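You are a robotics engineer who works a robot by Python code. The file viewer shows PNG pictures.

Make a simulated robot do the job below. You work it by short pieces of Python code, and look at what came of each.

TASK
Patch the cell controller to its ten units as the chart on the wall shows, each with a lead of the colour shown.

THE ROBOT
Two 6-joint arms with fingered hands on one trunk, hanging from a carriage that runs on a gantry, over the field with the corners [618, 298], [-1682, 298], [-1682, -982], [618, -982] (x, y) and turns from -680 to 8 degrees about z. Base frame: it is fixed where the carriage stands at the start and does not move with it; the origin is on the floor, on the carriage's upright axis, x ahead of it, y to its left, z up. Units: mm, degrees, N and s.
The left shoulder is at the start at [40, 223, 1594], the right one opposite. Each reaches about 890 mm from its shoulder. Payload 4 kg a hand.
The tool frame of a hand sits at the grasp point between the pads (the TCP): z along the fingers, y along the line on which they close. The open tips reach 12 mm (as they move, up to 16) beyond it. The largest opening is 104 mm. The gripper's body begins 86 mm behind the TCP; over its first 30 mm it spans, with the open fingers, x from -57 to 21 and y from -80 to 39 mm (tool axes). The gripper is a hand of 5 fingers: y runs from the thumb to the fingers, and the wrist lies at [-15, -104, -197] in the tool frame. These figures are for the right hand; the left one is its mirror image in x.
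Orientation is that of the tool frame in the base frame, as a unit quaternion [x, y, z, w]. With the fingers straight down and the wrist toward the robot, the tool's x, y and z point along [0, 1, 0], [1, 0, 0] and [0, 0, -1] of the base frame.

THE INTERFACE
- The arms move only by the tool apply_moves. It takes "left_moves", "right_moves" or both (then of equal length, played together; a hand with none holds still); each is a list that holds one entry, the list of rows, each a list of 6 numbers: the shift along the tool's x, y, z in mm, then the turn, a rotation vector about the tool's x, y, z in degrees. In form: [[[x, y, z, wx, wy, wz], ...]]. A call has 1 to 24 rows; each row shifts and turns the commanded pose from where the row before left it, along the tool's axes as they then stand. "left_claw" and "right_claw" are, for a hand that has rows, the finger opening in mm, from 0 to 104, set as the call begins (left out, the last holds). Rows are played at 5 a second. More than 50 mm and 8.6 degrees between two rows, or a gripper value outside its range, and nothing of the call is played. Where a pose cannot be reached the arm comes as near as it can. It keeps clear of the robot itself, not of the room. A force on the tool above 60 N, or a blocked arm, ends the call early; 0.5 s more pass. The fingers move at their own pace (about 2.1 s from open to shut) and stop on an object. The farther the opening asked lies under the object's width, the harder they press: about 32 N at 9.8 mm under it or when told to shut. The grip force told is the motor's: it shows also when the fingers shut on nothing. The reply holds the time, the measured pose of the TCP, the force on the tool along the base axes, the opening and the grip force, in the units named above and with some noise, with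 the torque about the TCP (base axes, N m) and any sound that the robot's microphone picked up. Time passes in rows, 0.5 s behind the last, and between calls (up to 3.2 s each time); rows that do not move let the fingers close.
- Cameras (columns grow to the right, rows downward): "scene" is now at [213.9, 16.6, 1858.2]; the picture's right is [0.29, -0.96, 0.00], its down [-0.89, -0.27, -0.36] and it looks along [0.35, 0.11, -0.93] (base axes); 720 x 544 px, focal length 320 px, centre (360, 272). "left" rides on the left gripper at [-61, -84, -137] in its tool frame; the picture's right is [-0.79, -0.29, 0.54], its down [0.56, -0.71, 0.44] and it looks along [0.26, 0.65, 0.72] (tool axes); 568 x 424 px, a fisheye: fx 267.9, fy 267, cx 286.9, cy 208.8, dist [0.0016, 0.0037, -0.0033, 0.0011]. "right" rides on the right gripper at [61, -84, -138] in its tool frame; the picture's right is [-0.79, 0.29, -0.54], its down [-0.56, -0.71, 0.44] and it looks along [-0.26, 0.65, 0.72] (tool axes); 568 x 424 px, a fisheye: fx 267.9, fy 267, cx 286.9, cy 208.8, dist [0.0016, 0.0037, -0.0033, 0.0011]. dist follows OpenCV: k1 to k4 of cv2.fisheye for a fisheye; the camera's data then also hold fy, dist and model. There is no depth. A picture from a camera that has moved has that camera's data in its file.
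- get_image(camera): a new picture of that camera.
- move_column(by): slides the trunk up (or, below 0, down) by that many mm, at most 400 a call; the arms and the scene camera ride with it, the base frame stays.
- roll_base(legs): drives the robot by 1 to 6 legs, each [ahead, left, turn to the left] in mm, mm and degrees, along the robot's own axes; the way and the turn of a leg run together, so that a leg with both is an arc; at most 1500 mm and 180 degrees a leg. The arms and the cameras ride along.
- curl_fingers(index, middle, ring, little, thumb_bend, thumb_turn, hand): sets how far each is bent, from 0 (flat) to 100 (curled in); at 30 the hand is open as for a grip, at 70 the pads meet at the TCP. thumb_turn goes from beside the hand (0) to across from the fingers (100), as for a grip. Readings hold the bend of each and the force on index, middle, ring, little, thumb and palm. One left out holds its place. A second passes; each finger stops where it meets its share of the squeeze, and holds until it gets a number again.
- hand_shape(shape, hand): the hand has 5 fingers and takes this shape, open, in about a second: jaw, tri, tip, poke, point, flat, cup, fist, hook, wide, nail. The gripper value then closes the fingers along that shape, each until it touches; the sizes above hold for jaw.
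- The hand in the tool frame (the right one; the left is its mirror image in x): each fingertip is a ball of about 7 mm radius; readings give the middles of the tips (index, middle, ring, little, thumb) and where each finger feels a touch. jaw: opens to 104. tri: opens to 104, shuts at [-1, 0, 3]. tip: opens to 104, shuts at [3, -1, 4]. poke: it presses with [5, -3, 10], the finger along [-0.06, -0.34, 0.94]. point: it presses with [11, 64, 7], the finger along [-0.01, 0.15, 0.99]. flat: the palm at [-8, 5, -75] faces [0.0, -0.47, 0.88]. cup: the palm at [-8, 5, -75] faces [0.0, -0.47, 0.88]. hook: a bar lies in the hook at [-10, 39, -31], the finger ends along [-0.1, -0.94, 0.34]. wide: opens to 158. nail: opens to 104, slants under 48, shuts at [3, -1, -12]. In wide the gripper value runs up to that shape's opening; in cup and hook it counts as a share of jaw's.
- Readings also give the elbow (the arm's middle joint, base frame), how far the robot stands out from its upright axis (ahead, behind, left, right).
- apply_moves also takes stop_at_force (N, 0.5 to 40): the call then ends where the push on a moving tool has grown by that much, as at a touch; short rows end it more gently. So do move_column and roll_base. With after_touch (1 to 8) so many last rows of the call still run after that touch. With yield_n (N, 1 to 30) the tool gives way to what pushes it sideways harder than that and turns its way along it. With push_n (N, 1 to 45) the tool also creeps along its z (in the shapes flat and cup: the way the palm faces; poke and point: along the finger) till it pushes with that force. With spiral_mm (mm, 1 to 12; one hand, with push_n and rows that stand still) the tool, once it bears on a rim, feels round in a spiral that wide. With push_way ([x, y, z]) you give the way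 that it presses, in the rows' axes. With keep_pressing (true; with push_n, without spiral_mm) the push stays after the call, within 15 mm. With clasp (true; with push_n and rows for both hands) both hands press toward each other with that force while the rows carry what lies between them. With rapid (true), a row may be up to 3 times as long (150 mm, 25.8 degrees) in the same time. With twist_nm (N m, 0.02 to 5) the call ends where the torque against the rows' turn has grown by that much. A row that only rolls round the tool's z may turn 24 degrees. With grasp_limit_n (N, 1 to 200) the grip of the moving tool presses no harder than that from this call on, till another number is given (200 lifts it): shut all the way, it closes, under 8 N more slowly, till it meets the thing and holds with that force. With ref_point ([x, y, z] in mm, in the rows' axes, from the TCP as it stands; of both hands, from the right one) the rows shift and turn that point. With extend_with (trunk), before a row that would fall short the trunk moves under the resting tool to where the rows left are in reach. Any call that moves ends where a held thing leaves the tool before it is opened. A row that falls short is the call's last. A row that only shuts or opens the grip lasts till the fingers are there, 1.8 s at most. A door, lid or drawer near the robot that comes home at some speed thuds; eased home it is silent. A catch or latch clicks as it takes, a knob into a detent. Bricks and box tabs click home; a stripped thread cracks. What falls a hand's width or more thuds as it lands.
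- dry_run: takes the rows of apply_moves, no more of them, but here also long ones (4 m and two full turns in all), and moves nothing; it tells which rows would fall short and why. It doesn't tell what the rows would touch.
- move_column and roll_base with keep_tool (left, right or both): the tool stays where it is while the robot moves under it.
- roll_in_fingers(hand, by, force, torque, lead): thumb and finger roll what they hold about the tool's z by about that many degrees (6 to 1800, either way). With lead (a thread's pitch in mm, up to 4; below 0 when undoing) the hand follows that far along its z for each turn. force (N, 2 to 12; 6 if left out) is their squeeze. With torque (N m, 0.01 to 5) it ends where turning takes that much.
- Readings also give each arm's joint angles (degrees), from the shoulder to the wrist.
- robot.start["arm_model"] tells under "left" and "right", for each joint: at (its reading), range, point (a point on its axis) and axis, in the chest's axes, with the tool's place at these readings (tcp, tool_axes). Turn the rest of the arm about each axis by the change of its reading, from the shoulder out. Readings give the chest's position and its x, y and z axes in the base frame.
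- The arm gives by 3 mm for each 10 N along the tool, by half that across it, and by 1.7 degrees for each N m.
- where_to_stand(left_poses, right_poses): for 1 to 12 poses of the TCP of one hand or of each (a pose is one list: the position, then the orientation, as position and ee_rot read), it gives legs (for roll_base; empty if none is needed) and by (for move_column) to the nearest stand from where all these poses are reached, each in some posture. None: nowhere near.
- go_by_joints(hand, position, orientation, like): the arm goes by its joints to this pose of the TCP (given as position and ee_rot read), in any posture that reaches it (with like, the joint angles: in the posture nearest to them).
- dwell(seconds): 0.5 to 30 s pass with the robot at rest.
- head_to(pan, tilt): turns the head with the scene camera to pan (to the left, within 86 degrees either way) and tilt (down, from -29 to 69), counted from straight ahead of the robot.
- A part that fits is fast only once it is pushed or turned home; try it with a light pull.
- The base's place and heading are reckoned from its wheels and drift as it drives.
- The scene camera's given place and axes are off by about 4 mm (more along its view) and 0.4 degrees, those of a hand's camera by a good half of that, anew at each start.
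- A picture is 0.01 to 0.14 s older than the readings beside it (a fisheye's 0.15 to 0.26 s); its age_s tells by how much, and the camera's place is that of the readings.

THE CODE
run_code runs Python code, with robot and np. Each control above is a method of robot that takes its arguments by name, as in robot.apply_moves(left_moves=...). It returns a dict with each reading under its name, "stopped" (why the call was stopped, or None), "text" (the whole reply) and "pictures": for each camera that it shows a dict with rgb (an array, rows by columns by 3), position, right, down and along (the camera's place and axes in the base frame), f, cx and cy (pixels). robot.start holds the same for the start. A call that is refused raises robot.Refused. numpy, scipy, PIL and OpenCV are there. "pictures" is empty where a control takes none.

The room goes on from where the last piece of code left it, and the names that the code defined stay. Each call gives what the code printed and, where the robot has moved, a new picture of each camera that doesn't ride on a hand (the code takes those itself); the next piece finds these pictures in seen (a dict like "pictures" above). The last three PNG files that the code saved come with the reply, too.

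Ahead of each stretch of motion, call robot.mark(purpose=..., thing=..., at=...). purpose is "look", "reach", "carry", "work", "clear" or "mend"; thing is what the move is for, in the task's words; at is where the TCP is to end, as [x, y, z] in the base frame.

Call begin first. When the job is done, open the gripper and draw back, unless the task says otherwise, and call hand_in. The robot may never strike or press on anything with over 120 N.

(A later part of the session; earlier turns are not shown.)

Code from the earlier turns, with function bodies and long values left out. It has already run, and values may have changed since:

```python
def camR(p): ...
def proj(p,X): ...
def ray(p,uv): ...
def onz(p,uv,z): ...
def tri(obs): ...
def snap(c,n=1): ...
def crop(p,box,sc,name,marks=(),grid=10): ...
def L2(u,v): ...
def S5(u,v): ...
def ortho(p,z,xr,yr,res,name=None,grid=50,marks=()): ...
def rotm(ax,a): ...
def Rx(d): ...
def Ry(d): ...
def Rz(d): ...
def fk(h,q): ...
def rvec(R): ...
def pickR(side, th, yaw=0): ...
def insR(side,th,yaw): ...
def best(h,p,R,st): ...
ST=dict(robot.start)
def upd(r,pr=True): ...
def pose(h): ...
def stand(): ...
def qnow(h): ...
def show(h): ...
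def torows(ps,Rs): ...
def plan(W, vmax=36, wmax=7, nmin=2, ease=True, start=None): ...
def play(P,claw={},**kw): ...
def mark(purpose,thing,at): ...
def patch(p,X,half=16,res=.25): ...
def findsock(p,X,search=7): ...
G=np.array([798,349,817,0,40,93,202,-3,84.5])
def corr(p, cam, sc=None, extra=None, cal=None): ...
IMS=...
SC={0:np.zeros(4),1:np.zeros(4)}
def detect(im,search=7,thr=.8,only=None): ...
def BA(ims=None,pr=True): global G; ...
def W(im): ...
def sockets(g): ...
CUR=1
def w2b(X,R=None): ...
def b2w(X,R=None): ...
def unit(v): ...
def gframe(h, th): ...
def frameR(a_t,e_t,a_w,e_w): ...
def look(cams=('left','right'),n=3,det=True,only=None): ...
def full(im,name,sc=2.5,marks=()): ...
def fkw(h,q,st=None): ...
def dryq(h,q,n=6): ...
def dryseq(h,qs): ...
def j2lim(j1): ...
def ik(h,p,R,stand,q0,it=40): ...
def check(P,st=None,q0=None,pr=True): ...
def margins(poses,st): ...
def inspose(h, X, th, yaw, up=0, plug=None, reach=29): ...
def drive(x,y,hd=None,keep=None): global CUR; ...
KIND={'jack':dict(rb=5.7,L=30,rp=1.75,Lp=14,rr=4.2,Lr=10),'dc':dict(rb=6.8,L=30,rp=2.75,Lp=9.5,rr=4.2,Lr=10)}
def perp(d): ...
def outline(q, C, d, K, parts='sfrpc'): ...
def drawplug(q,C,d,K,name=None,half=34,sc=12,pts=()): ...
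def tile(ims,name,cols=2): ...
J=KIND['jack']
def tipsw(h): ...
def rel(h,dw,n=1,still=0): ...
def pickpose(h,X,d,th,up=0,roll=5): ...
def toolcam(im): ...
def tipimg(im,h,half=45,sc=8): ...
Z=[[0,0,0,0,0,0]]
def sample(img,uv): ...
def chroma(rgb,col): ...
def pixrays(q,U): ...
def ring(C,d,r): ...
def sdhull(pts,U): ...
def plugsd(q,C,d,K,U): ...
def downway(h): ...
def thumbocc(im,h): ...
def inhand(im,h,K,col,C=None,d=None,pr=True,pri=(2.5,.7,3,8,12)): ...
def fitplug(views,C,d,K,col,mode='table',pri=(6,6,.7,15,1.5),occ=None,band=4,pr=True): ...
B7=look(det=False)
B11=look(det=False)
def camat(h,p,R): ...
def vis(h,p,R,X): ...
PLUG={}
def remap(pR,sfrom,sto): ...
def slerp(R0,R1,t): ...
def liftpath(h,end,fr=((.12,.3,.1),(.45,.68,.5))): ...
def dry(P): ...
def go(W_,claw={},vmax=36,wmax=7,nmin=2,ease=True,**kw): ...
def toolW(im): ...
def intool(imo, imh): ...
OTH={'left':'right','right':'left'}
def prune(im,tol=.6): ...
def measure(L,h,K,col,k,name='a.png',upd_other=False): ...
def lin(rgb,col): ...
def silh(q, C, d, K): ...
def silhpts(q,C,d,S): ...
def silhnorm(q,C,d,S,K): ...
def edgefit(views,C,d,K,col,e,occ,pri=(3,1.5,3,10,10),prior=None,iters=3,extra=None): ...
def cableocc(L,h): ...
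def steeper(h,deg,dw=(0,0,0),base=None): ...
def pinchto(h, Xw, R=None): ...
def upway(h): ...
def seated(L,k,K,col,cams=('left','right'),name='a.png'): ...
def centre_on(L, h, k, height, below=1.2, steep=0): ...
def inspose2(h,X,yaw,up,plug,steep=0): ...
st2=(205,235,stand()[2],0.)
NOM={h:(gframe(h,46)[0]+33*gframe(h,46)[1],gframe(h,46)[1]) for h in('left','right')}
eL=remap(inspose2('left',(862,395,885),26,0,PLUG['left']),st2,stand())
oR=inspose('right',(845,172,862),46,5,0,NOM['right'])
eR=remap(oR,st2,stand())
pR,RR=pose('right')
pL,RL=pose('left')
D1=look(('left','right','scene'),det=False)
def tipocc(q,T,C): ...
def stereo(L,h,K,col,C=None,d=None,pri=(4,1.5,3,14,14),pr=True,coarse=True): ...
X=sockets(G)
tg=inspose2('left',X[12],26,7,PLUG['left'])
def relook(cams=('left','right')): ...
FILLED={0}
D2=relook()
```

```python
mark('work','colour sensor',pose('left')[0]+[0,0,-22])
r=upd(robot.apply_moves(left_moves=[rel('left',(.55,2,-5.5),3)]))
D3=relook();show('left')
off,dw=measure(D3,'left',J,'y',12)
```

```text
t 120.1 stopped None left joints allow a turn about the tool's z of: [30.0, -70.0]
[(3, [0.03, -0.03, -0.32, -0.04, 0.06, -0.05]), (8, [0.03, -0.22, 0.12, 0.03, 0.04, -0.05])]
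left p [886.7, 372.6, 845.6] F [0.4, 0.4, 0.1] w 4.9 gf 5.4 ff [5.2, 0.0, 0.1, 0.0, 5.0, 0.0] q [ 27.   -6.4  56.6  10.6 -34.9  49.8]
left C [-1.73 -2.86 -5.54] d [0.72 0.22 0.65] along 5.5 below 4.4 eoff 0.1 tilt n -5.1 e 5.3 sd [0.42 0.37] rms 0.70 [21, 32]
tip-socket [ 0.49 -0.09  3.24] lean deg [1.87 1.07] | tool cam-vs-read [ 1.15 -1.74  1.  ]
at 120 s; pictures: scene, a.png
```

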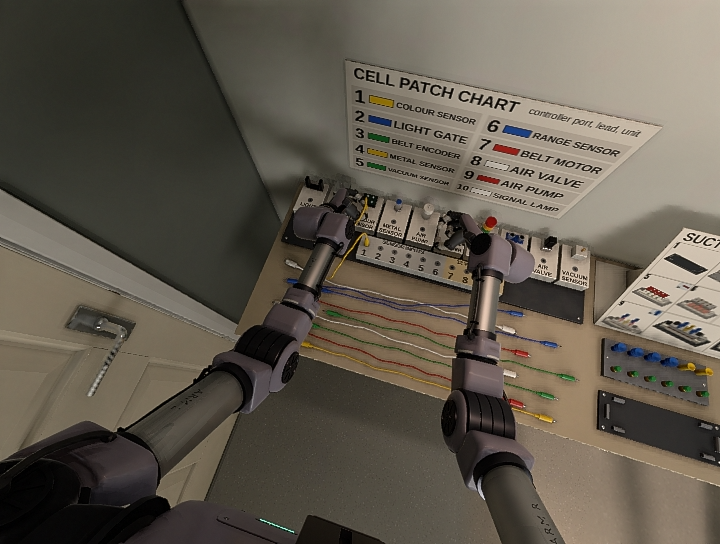

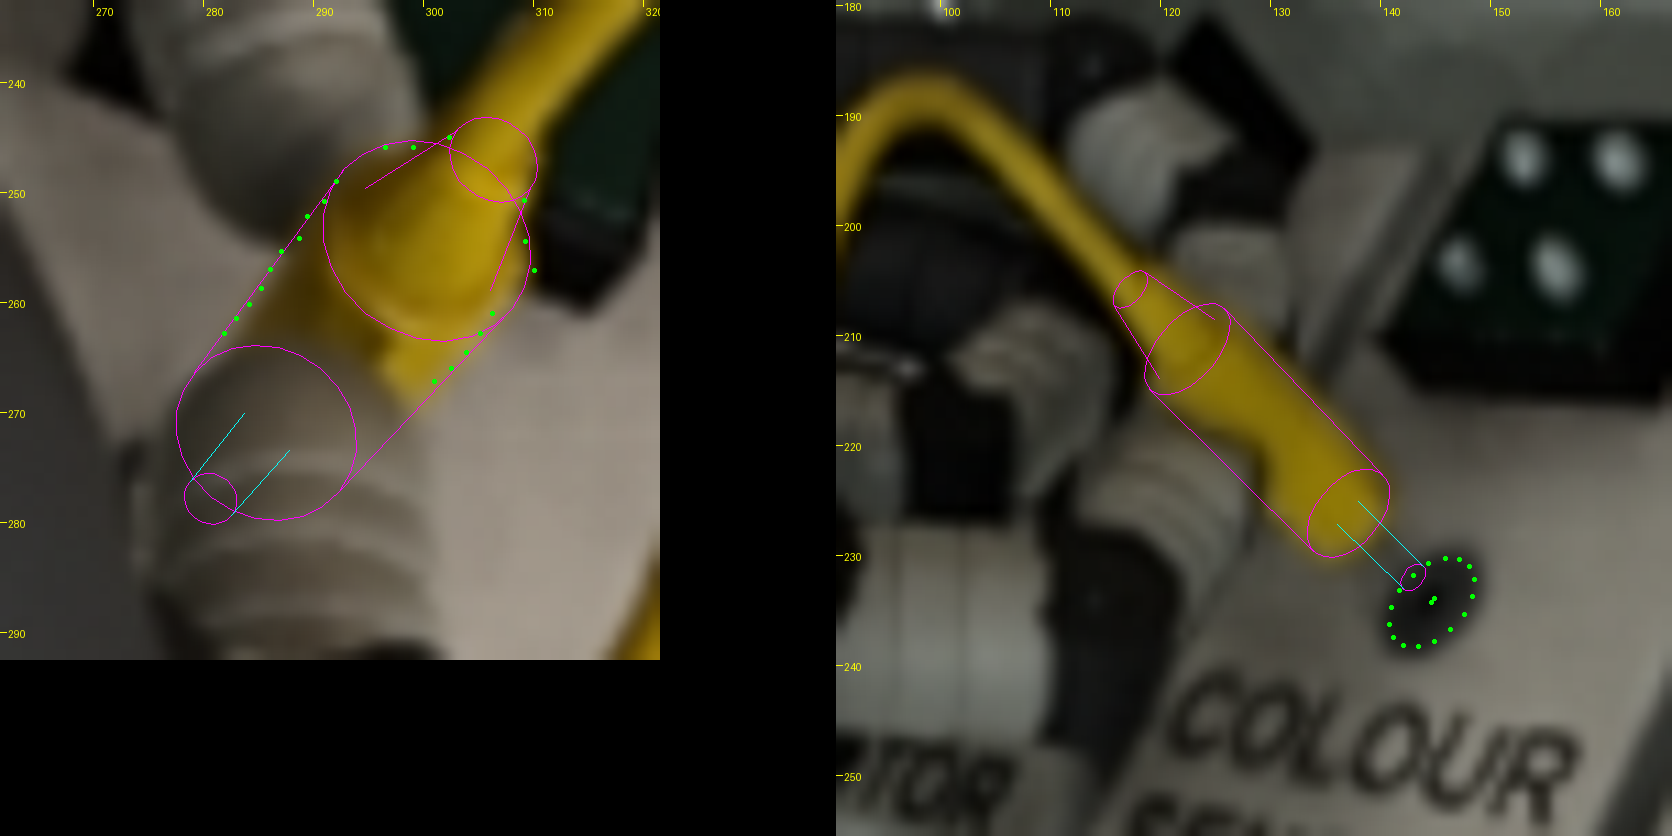

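```python
r=upd(robot.apply_moves(left_moves=[rel('left',(-.4,0,-1),1)+rel('left',(0,0,-9.5),7)],stop_at_force=5))
show('left')
D4=relook();off,dw=measure(D4,'left',J,'y',12,'b.png')
if off[2]<-3:
    go({'left':[steeper('left',12,(0,0,-1.5))]},wmax=4,ease=False,claw={'left':0},grasp_limit_n=20);show('left')
    r=upd(robot.apply_moves(left_moves=[rel('left',(0,0,-9),7)],stop_at_force=18));show('left');print(ST['left_ft_torque'],ST['left_touch'])
    D5=relook()
    p,R=toolW(D5['left']);PLUG['left']=(R.T@(X[12]+[0,0,-12]-p),R.T@np.array([0,0,-1.]))
    off,dw=measure(D5,'left',J,'y',12)
```

```text
t 122.1 stopped None left joints allow a turn about the tool's z of: [20.0, -60.0]
left p [888.1, 372.4, 836.3] F [0.0, -0.6, 2.4] w 4.6 gf 11.7 ff [9.8, 0.0, 0.0, 0.0, 10.8, 0.1] q [ 27.6  -6.3  54.1  11.4 -33.   49.1]
[(4, [0.16, -0.67, -0.13, 0.05, 0.09, -0.05]), (7, [0.03, -0.27, 0.09, 0.02, -0.0, -0.05])]
left C [-2.96 -3.88 -6.34] d [0.74 0.16 0.65] along 4.0 below 4.4 eoff -0.9 tilt n -5.4 e 1.9 sd [0.46 0.37] rms 0.74 [21, 32]
tip-socket [-0.64 -0.42 -4.86] lean deg [-1.22 -0.22] | tool cam-vs-read [ 0.43 -0.76  0.55]
 chk left rows 3 err 0.0 margin 5.8 dq 7 minq6 35 [ 29.77  -9.18  51.21  -7.17 -37.97  56.58]
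t 123.3 stopped None left joints allow a turn about the tool's z of: [60.0, -50.0]
left p [887.8, 374.3, 834.3] F [-0.1, -2.2, 3.5] w 3.3 gf 19.8 ff [16.4, 0.1, 0.0, 0.0, 19.7, 0.0] q [ 29.8  -9.1  51.4  -7.  -38.4  56.5]
t 125.0 stopped None left joints allow a turn about the tool's z of: [60.0, -50.0] | heard: snap
left p [888.6, 375.6, 827.5] F [-1.3, -1.1, 7.6] w 3.9 gf 20.2 ff [16.9, 0.0, 0.1, 0.0, 20.0, 0.0] q [ 30.5  -8.9  48.7  -7.2 -36.4  56.9]
[-0.01, 0.06, -0.01] [[-4.5, 1.2, -8.2], None, None, None, [-0.9, -9.0, -7.0]]
[(2, [0.38, 0.09, -0.78, -0.08, 0.16, -0.05]), (7, [0.15, 0.0, 0.04, -0.01, 0.03, -0.02])]
left C [-10.69  -9.69 -13.06] d [0.59 0.06 0.81] along -5.5 below 7.8 eoff -4.0 tilt n 8.0 e -2.0 sd [0.51 0.3 ] rms 1.26 [26, 29]
tip-socket [-4.36 -5.21 -3.82] lean deg [-4.42 -3.11] | tool cam-vs-read [-0.93 -1.42 -0.84]
at 125 s; pictures: scene, b.png, a.png
```

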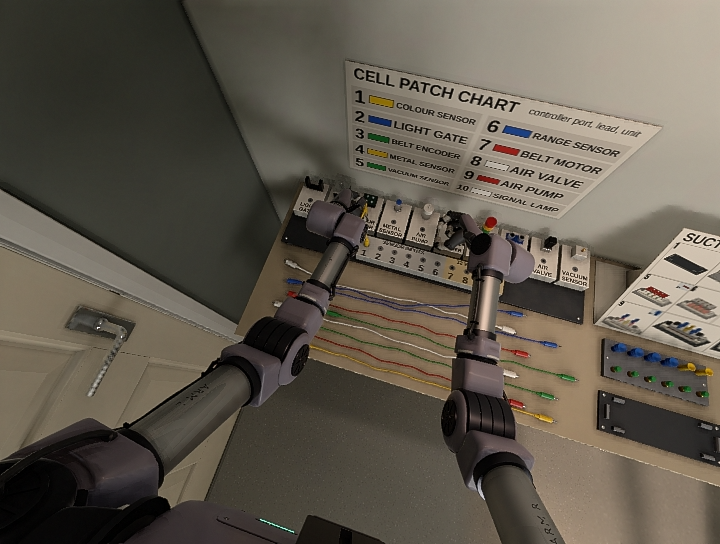

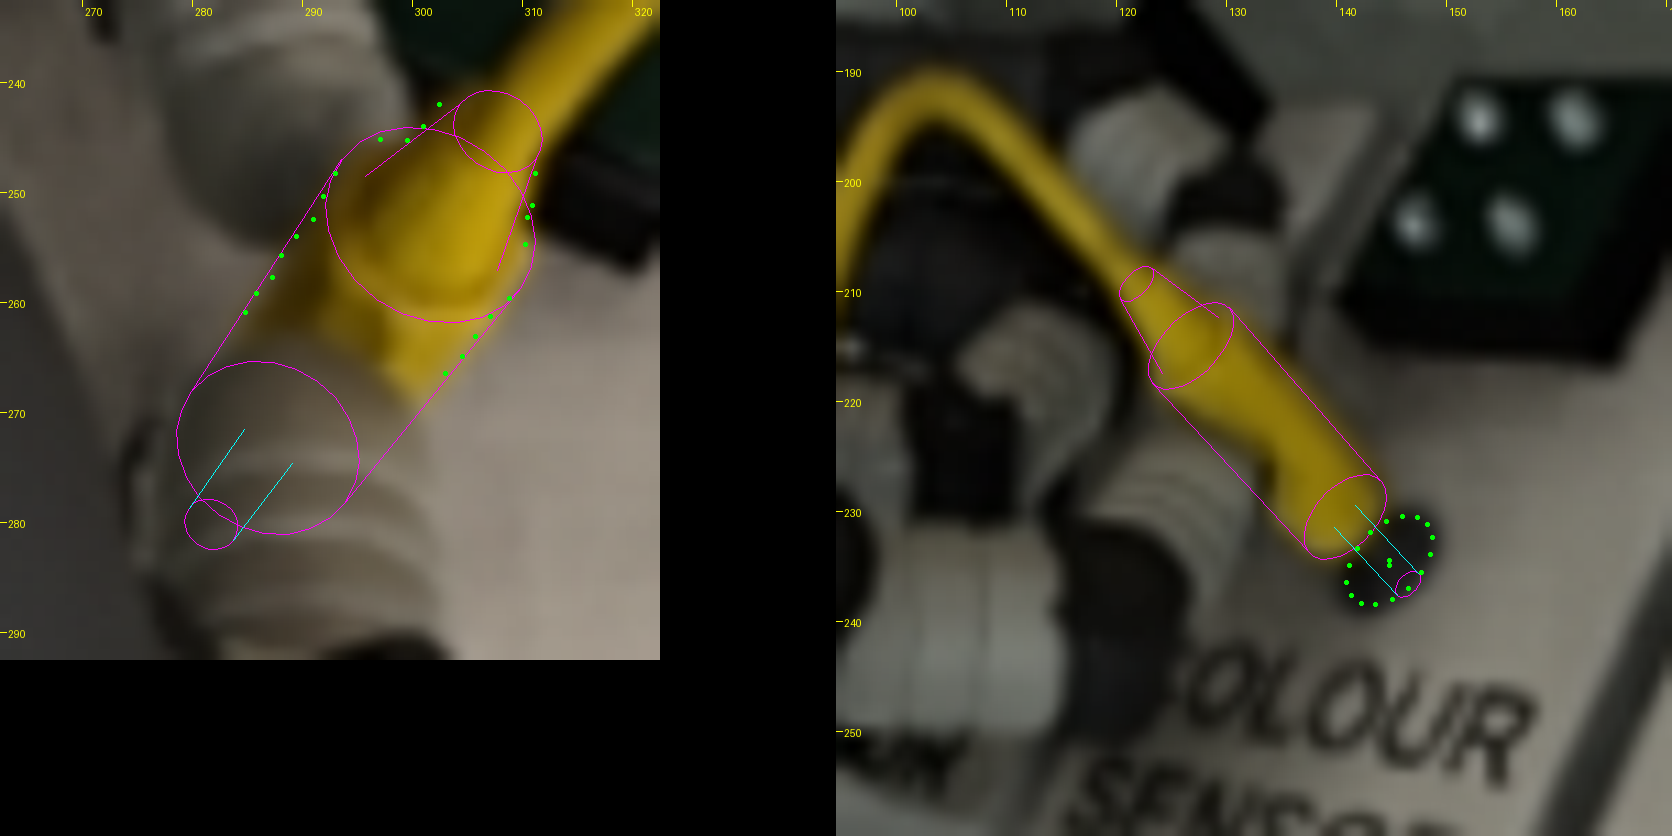

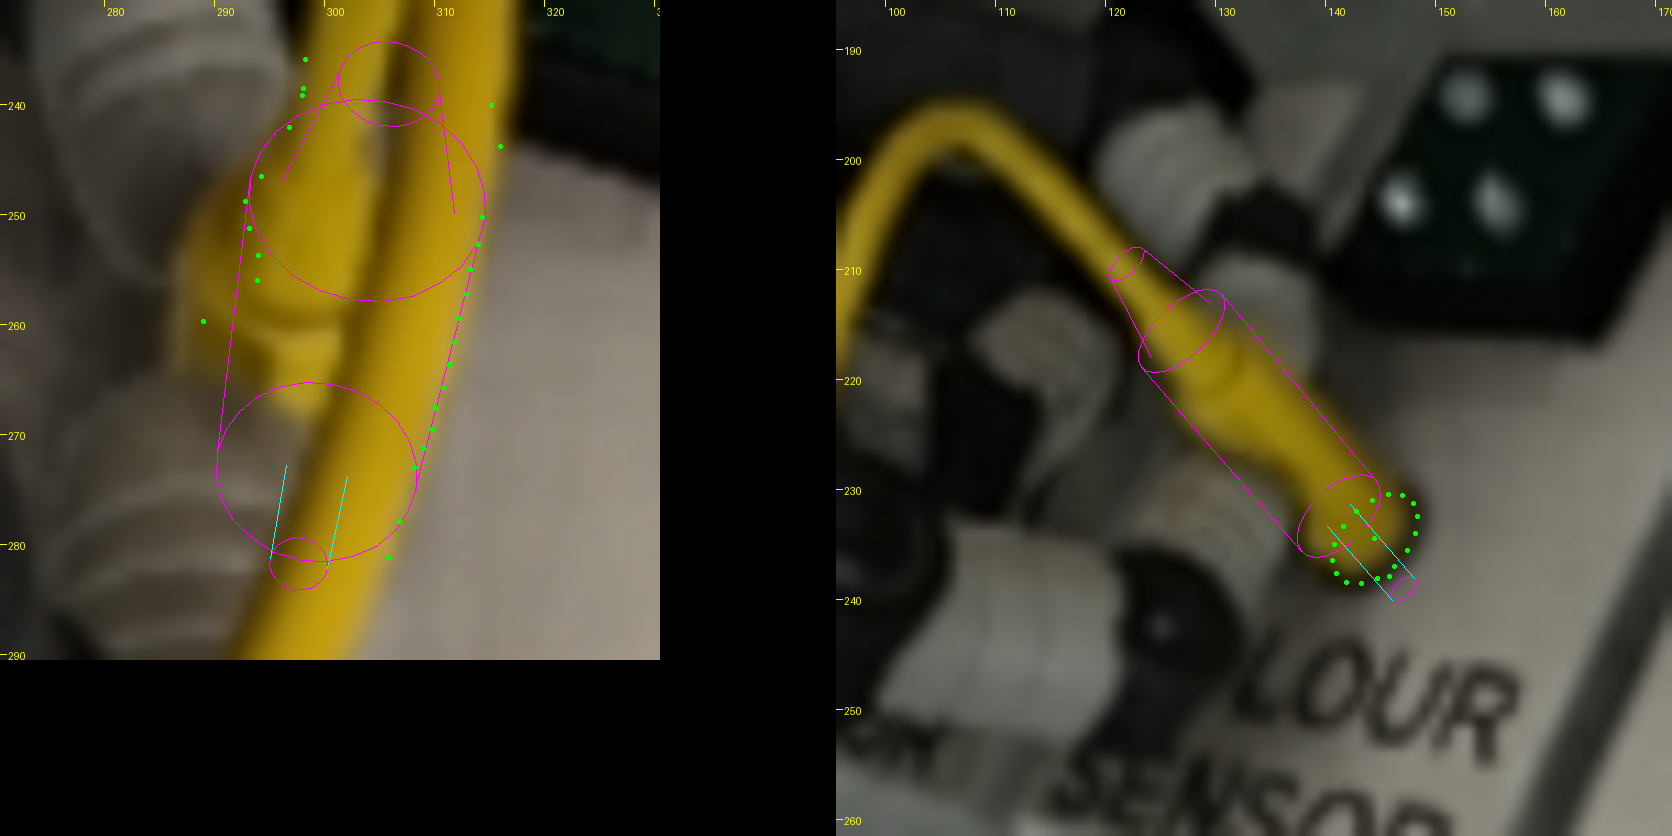

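```python
def pull(h,n=3,rows=6):
    z0=pose(h)[0][2]
    r=upd(robot.apply_moves(**{h+'_moves':[Z*rows]},push_n=n,push_way=upway(h),grasp_limit_n=13))
    show(h);print('pull: rose %.1f'%(pose(h)[0][2]-z0),'mean',ST.get(h+'_mean force'));return r
pull('left')
mark('clear','colour sensor',pose('left')[0]+[-15,35,45])
upd(robot.apply_moves(left_moves=[Z*1],left_claw=22));show('left')
FILLED.add(12)
D6=relook()
seated(D6,12,J,'y',('right',));full(D6['left'],'b.png',2);full(D6['right'],'c.png',2)
```

```text
t 126.4 stopped None left joints allow a turn about the tool's z of: [60.0, -50.0]
left p [886.0, 374.2, 830.0] F [-2.2, -0.6, -3.7] w 1.0 gf 13.4 ff [10.7, 0.0, 0.0, 0.1, 13.0, 0.0] q [ 30.3  -9.   50.   -7.1 -37.5  56.7]
pull: rose 2.5 mean [-0.58, -0.74, -2.4]
t 128.1 stopped None left joints allow a turn about the tool's z of: [60.0, -50.0]
left p [887.2, 375.5, 831.8] F [0.0, -0.4, -0.3] w 22.6 gf 0.2 ff [0.0, 0.0, 0.0, 0.0, 0.1, 0.1] q [ 30.2  -9.   50.1  -7.1 -37.5  56.7]
[(2, [-0.3, 0.38, 0.08, -0.04, -0.05, 0.04]), (7, [0.13, -0.11, 0.06, 0.01, 0.01, -0.03])]
front face - socket [-0.03  0.86  0.95] lean [-0.2   2.71] rms 0.74 [40]
at 128 s; pictures: scene, a.png, b.png, c.png
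```

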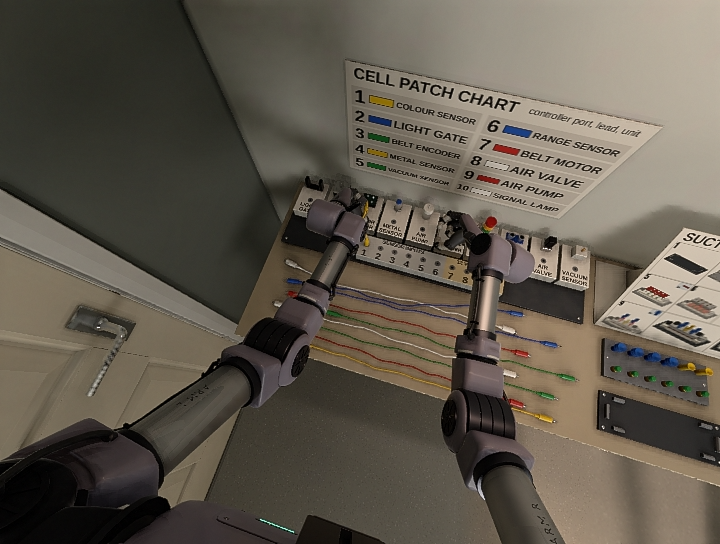

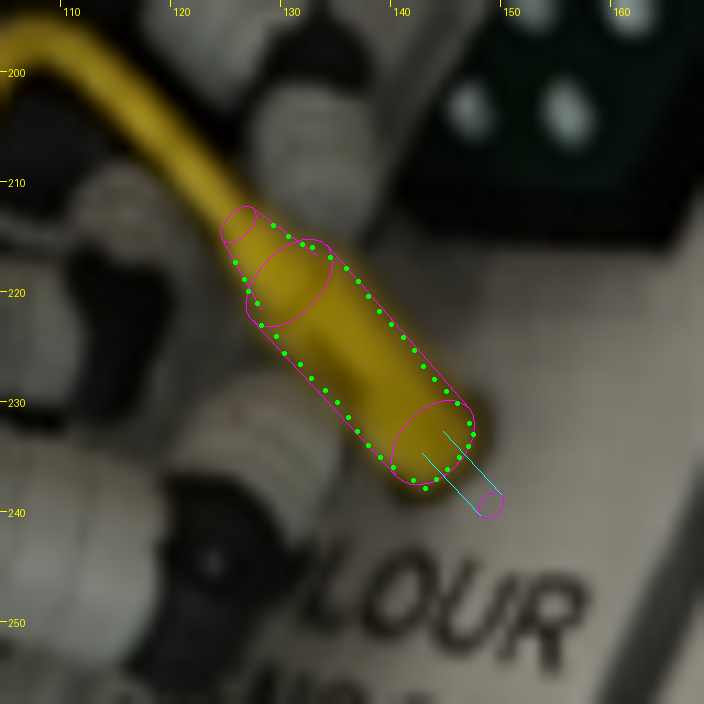

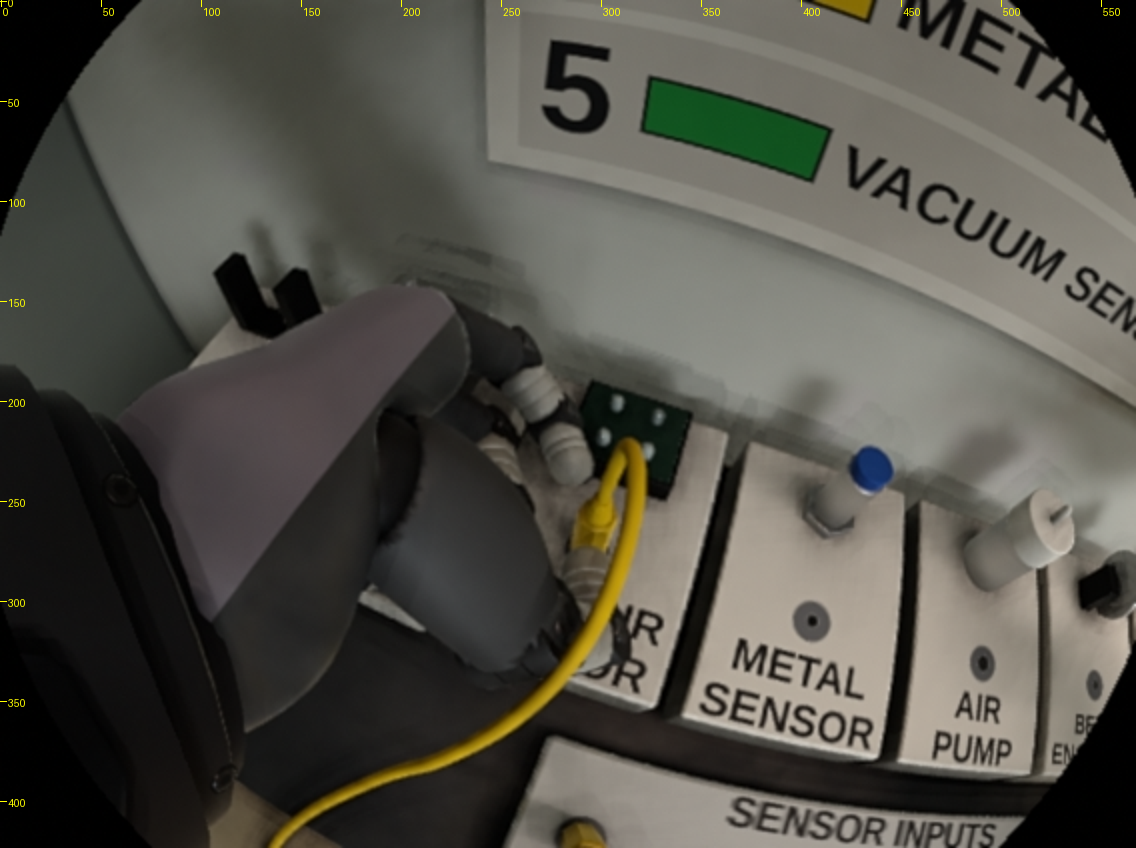

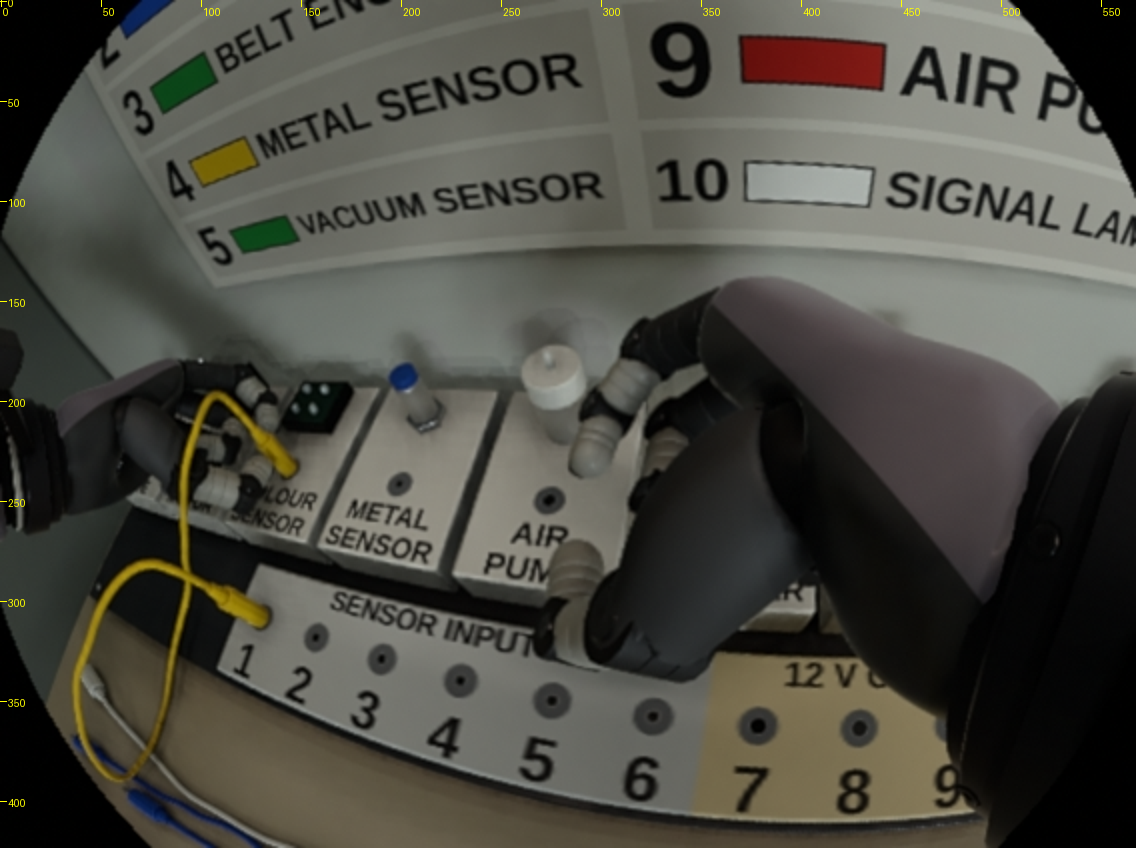

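```python
def findstand(poses,cur=None,need=3.,hd=(0,),xs=range(90,291,20),zs=None,pr=True):
    cur=cur or stand();best=None
    def score(st):
        m=margins(poses,st).min();dist=np.hypot(st[0]-cur[0],st[1]-cur[1])+3*abs(st[3]-cur[3])
        return min(m,need+3)-(0 if dist<1 else 1.5+dist/90),m
    s0,m0=score(cur)
    if m0>=need:
        if pr: print('stay',m0)
        return tuple(cur),m0
    ys=[p[1][1]-(120 if p[0]=='left' else -120) for p in poses];yc=np.mean(ys)
    for h_ in hd:
        for x in xs:
            for y in np.clip(yc+np.arange(-120,121,30),-400,294):
                st=(float(x),float(y),cur[2],h_);s,m=score(st)
                if best is None or s>best[0]: best=(s,m,st)
    for dx in(-10,0,10):
        for dy in(-15,0,15):
            st=(best[2][0]+dx,min(294,best[2][1]+dy),cur[2],best[2][3]);s,m=score(st)
            if s>best[0]: best=(s,m,st)
    if pr: print('stand',np.array(best[2]),'margin %.1f (now %.1f)'%(best[1],m0))
    return best[2],best[1]
TH=48
ps=[('left',*pickpose('left',(645,506,789),(-.1,1),TH,u,-1.5)) for u in(0,60)]+[('right',*pickpose('right',(733,-93,796),(.12,-1),TH,u,-1.5)) for u in(0,50)]+[('right',*pickpose('right',(708,-138,789),(.05,-1),TH,0,-1.5)),('left',*pickpose('left',(645,465,789),(-.1,1),TH,0,-1.5))]
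import time;t=time.time()
st3,m=findstand(ps,xs=range(70,211,35));print(time.time()-t,margins(ps,st3))
```

```text
stand [ 115.    177.17 1355.6     0.  ] margin 2.2 (now -5.5)
0.8423936367034912 [6.15 4.15 2.35 3.98 4.33 2.24]
at 128 s; pictures: none, as the robot has not moved
```

```python
TH=46
hL=pickpose('left',(640,515,789),(-.1,1),TH,75,0);hR=pickpose('right',(728,-93,789),(.12,-1),TH,65,0)
eL=remap(hL,st3,stand());eR=remap(hR,st3,stand());print(eL[0],eR[0])
pR,RR=pose('right');pL,RL=pose('left')
WL=[(pL+[-10,38,12],RL),(pL+[-60,110,70],slerp(RL,eL[1],.35)),eL]
WR=[(pR+[-8,-15,12],RR),(np.r_[.55*pR[:2]+.45*eR[0][:2],925],slerp(RR,eR[1],.3)),(eR[0]+[0,0,40],eR[1])]
P=plan({'left':WL,'right':WR},30,7);print(check(P),dry(P))
print(B7['left']['p']['position'],B11['right']['p']['position'])
```

```text
[729.65 582.74 857.7 ] [816.5  -49.47 847.7 ]
 chk left rows 18 err 0.0 margin 3.0 dq 6 minq6 39 [  8.25  -6.51  70.73 -70.42 -53.25  30.8 ]
 chk right rows 18 err 0.0 margin -0.3 dq 10 minq6 46 [ 18.64 -11.09  61.32 -71.58 -46.    23.83]
DRY {'right hand would fall short': "row 14, 15, 16, 17, 18 (row 14: the arm would meet the robot's body; short by 12.0 mm and 6.0 degrees; another posture of the arm reaches the last pose; with extend_with the robot looks for a place from which the rows are in reach)"}
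False False
[637.9 213.1 820. ] [ 602.  -109.5  830.1]
at 128 s; pictures: scene
```

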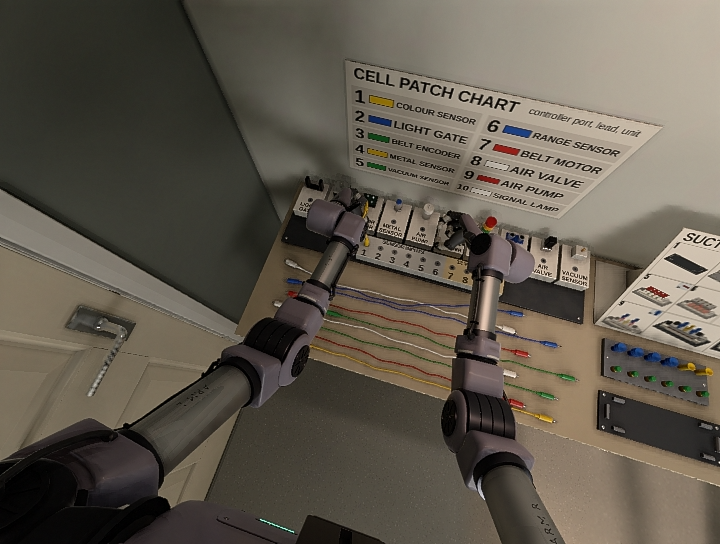

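```python
pL,RL=pose('left')
mark('clear','colour sensor',pL+[-30,130,85])
go({'left':[(pL+[-10,38,12],RL),(pL+[-30,130,85],slerp(RL,hL[1],.12))]},vmax=26)
mark('reach','blue lead',hL[0])
drive(st3[0],st3[1],0)
E0=relook(('scene',))
pR,RR=pose('right');pL,RL=pose('left')
hL=pickpose('left',(638,515,789),(-.1,1),TH,70,0);hR=pickpose('right',(728,-93,789),(.12,-1),TH,55,0)
WL=[(np.r_[.4*pL[:2]+.6*hL[0][:2],915],slerp(RL,hL[1],.5)),hL]
WR=[(np.r_[.35*pR[:2]+.65*hR[0][:2],895],slerp(RR,hR[1],.45)),hR]
go({'left':WL,'right':WR},claw={'left':19,'right':4},vmax=30,grasp_limit_n=5)
E1=relook()
full(E1['left'],'a.png',2);full(E1['right'],'b.png',2)
ortho(W(E0['scene']),784,(440,960),(-300,650),0.6,'c.png')
```

```text
chk left rows 9 err 0.0 margin 6.7 dq 4 minq6 39 [ 24.98   2.37  77.41   1.19 -62.02  44.99]
t 130.4 stopped None left joints allow a turn about the tool's z of: [100.0, -90.0]
t 131.8 stopped None 
stand [ 113.2   176.6  1354.6    -0.26]
[(14, [0.0, 0.02, 0.06, -0.01, -0.02, 0.0])]
 chk left rows 15 err 0.0 margin 4.3 dq 6 minq6 53 [  8.06  -6.11  70.25 -70.53 -53.19  31.71]
 chk right rows 15 err 0.0 margin 1.5 dq 12 minq6 42 [ 20.85  -9.17  48.46 -80.25 -42.3   38.25]
t 135.3 stopped None left joints allow a turn about the tool's z of: [150.0, -70.0] | right joints allow a turn about the tool's z of: [40.0, -100.0]
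[(0, [0.0, 0.0, 0.0, 0.0, 0.0, 0.0]), (0, [0.0, 0.0, 0.0, 0.0, 0.0, 0.0])]
at 135 s; pictures: scene, a.png, b.png, c.png
```

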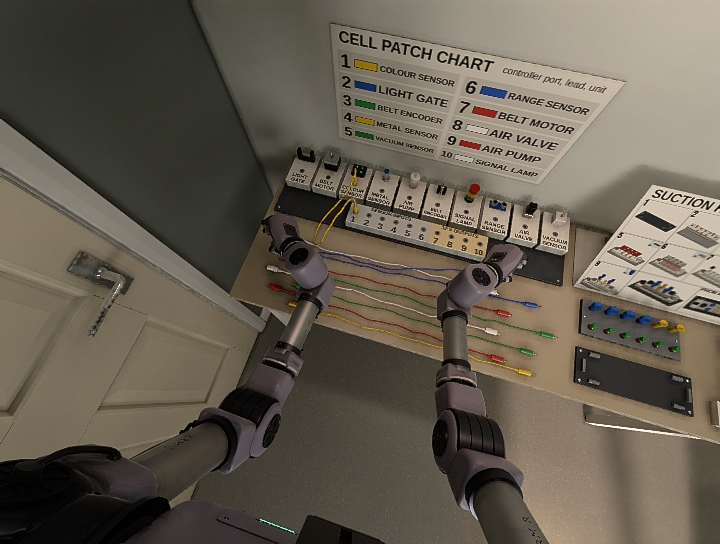

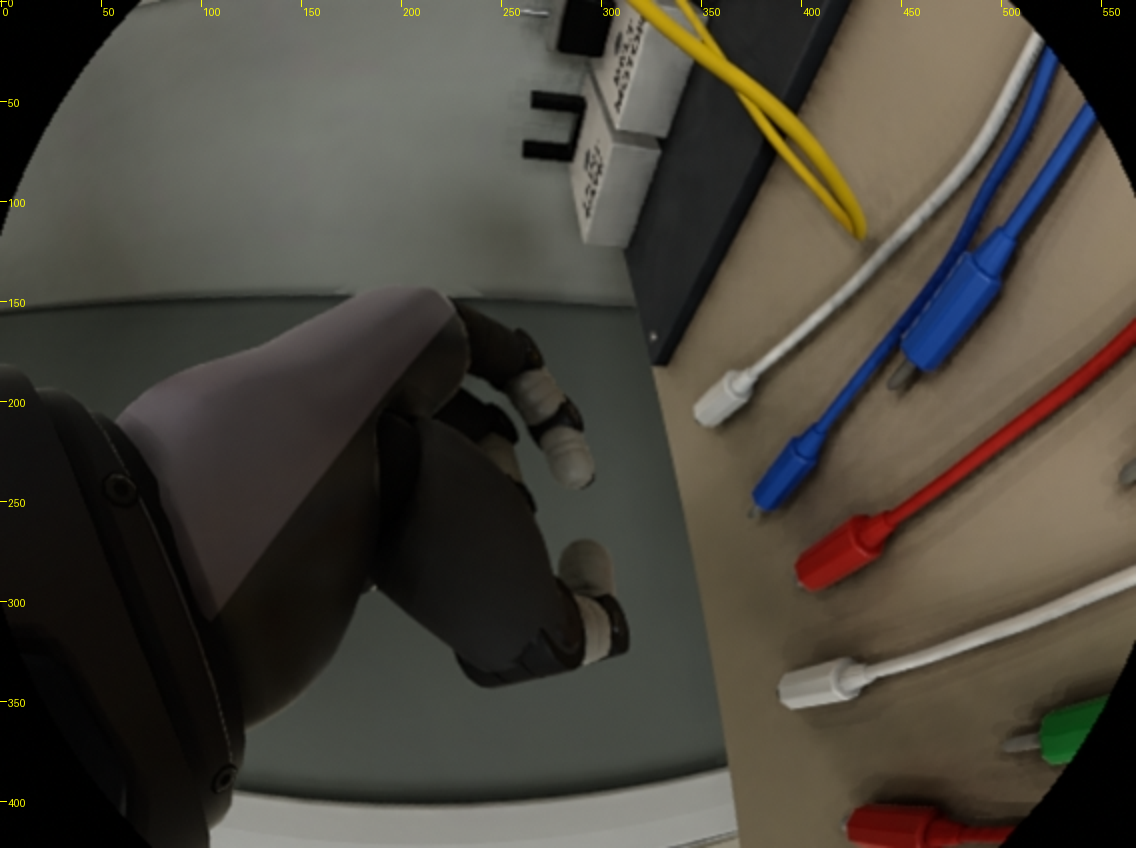

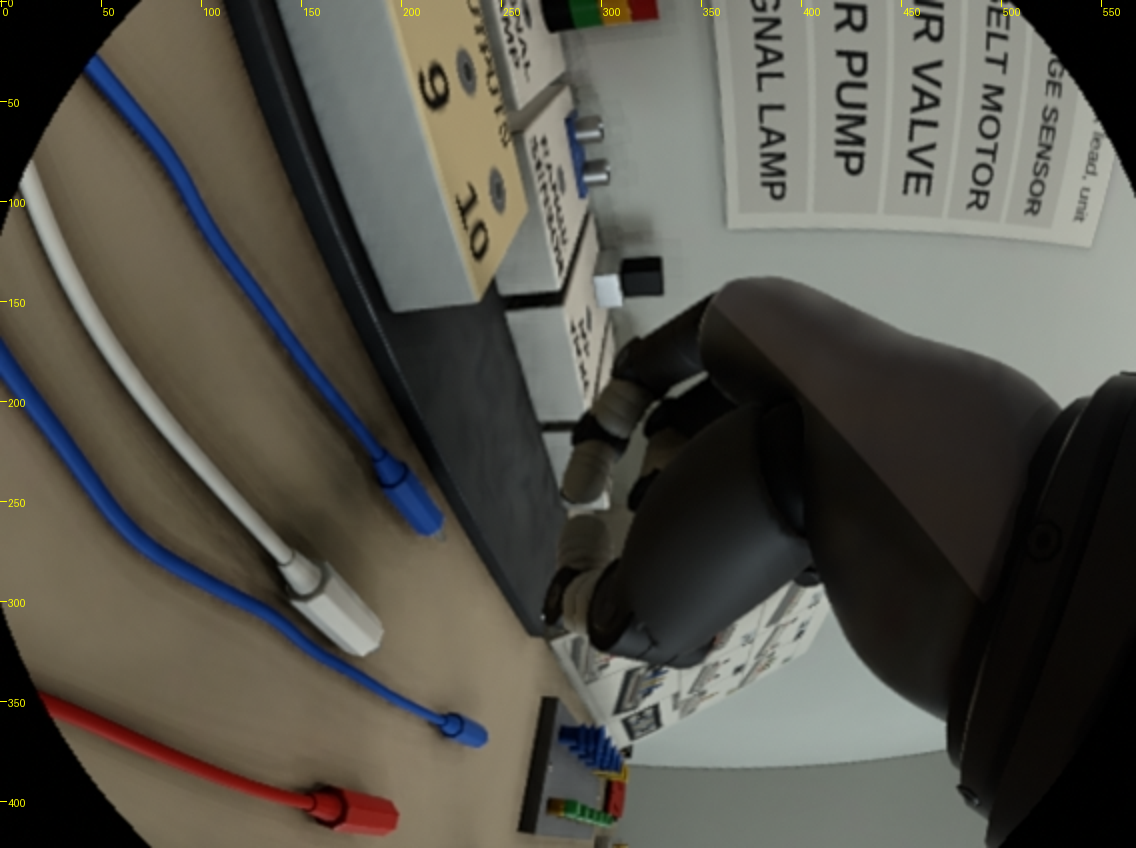

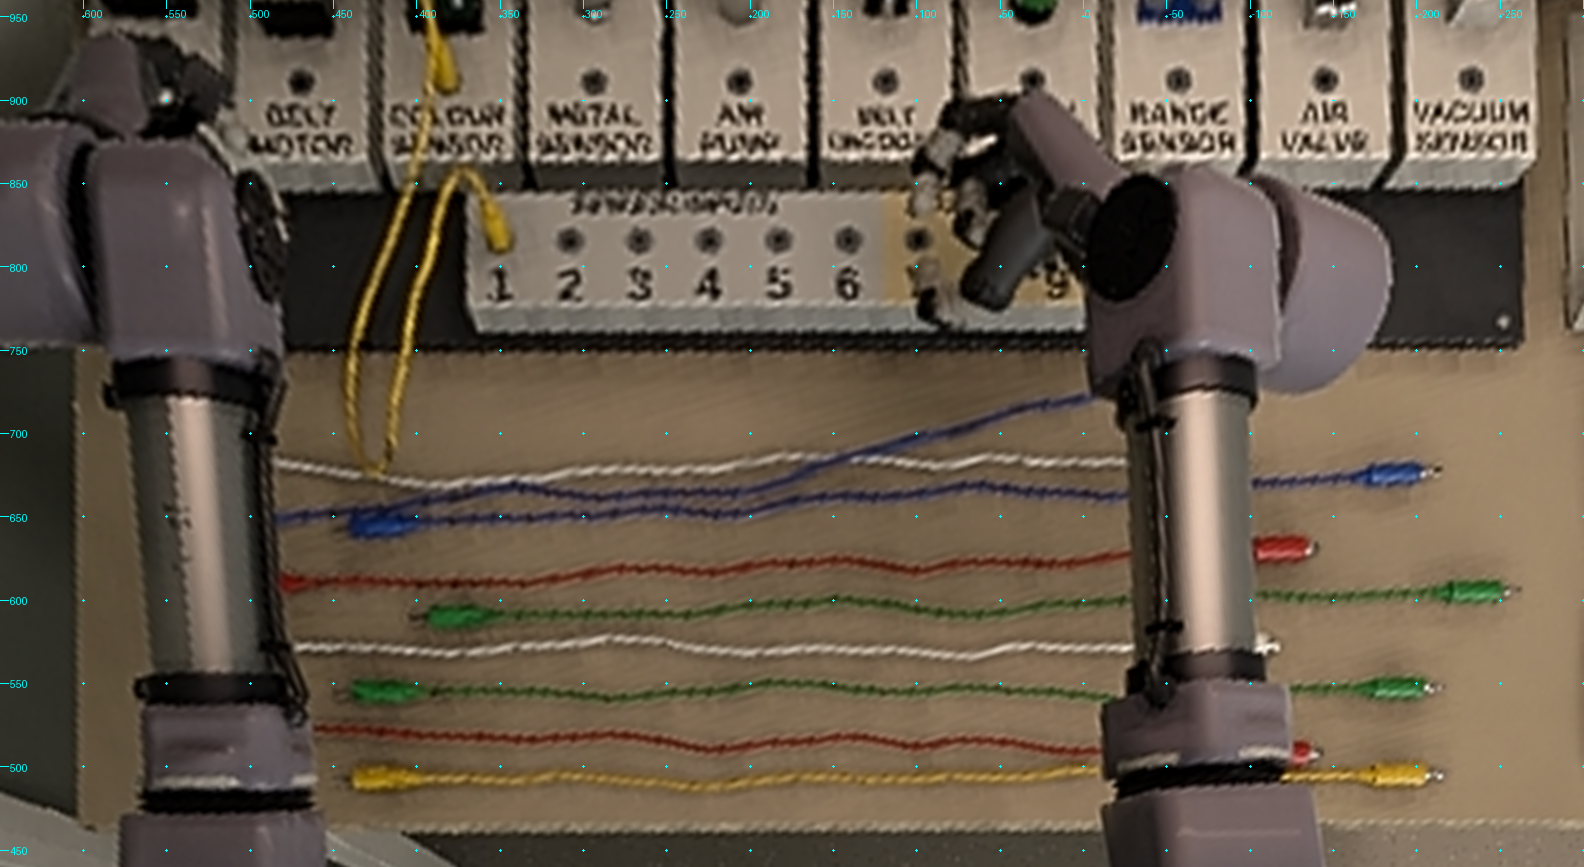

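```python
def ontable(ims,C,d,K,col,name=None,z=None,pri=(5,5,.6,12,1.2)):
    z=z or 780.3+K['rb']-.2
    vs=[W(i) for i in ims];C=np.array([C[0],C[1],z]);d=unit([d[0],d[1],0])
    if col!='w': C,d=fitplug(vs,C,d,K,col,pri=pri,pr=False)
    C[2]=z;d=unit([d[0],d[1],0]);e=np.cross([0,0,1.],d)
    C,d,E,sd,rms=edgefit(vs,C,d,K,col,e,[None]*len(vs),pri=(3,3,.6,8,1.2),iters=4)
    print('plug',C,d,'rms %.2f'%rms,[len(x) for x in E])
    return C,unit([d[0],d[1],0]),[drawplug(v,C,d,K,half=30 if v.get('model') else 16,sc=11 if v.get('model') else 20,pts=p) for v,p in zip(vs,E)]
CR,dR,I1=ontable([E1['right']],(731,-92),(.12,-1),J,'b')
CL,dL,I2=ontable([E1['left']],(644,507),(-.1,1),J,'b')
tile(I2+I1,'a.png');print(ST['right_fingertips'])
```

```text
plug [732.83 -92.06 786.1 ] [ 0.09 -1.   -0.01] rms 0.61 [42]
plug [644.36 510.39 785.4 ] [-0.12  0.99 -0.04] rms 0.59 [42]
[[7.8, 7.3, -11.7], [-9.8, -4.1, -47.4], [-26.2, -7.3, -55.1], [-42.2, -10.4, -60.4], [0.9, -10.8, -12.7]]
at 135 s; pictures: a.png
```

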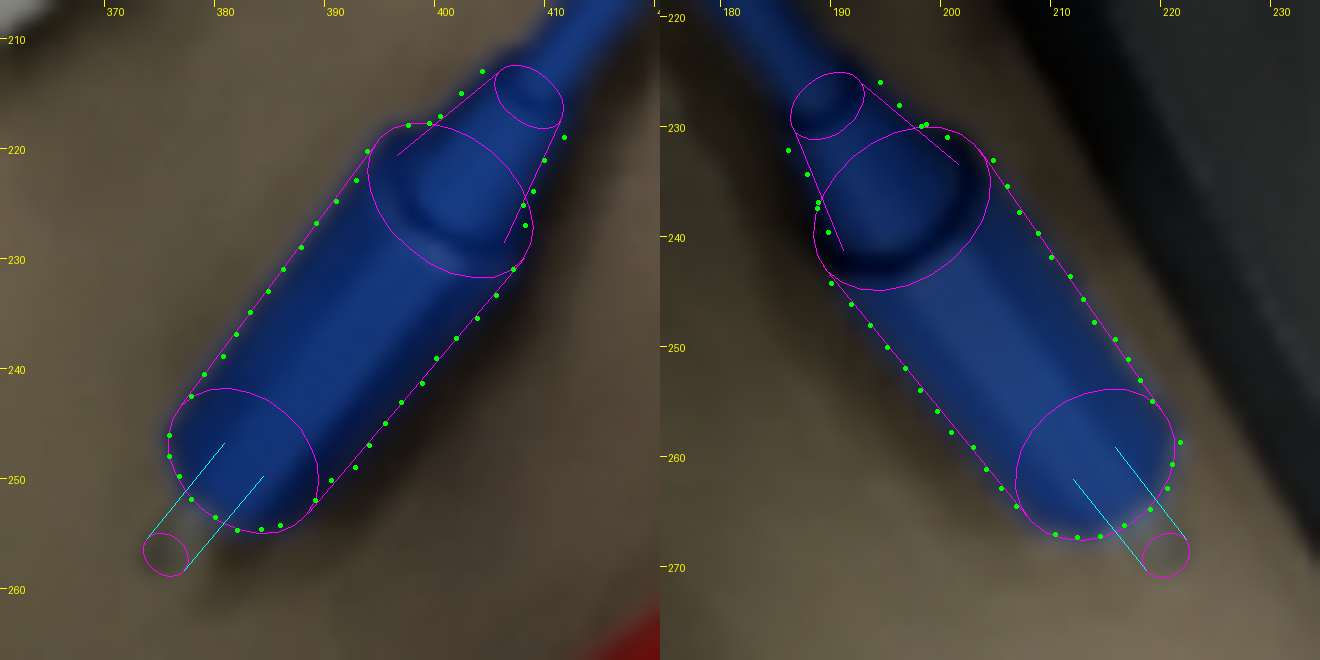

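```python
J['rr']=4.6;KIND['dc']['rr']=4.6
top=np.array([CR[0]-1.2,CR[1]+1,793.5])
mark('work','blue lead',pickpose('right',top+[-21,-24,0],dR,38,0,-4)[0])
go({'right':[pickpose('right',top,dR,38,16,-4),pickpose('right',top,dR,38,4,-4)]},vmax=18,wmax=5)
r=upd(robot.apply_moves(right_moves=[rel('right',(0,0,-8),7)],stop_at_force=1.8));show('right');print(tipsw('right'),ST['right_touch'],ST['right_ft_torque'])
E2=look(('right',),det=False);tipimg(E2['right'],'right',60,8).save('a.png')
```

```text
chk right rows 5 err 0.0 margin 3.8 dq 6 minq6 36 [ 23.31  -6.61  37.61 -84.33 -36.42  56.24]
t 136.7 stopped None right joints allow a turn about the tool's z of: [30.0, -10.0]
t 137.8 stopped stopped in row 3 (right hand): the force on the tool changed by as much as was asked; the commanded pose now lies on the row's line, as far along as the tool got right joints allow a turn about the tool's z of: [30.0, -10.0] | stopped in row 3 (right hand): the force on the tool changed by as much as was asked; the commanded pose now lies on the row's line, as far along as the tool got
right p [730.5, -104.0, 789.3] F [-1.0, 0.1, 1.4] w 5.6 gf 0.0 ff [0.5, 0.1, 0.0, 0.0, 1.9, 0.0] q [ 22.9  -6.5  38.1 -84.  -36.4  55.8]
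[[740.51 -91.75 796.86]
 [721.23 -95.67 796.57]] [[9.0, 4.8, -5.6], None, None, None, [5.3, -5.6, -4.8]] [0.01, 0.0, -0.02]
at 138 s; pictures: scene, a.png
```

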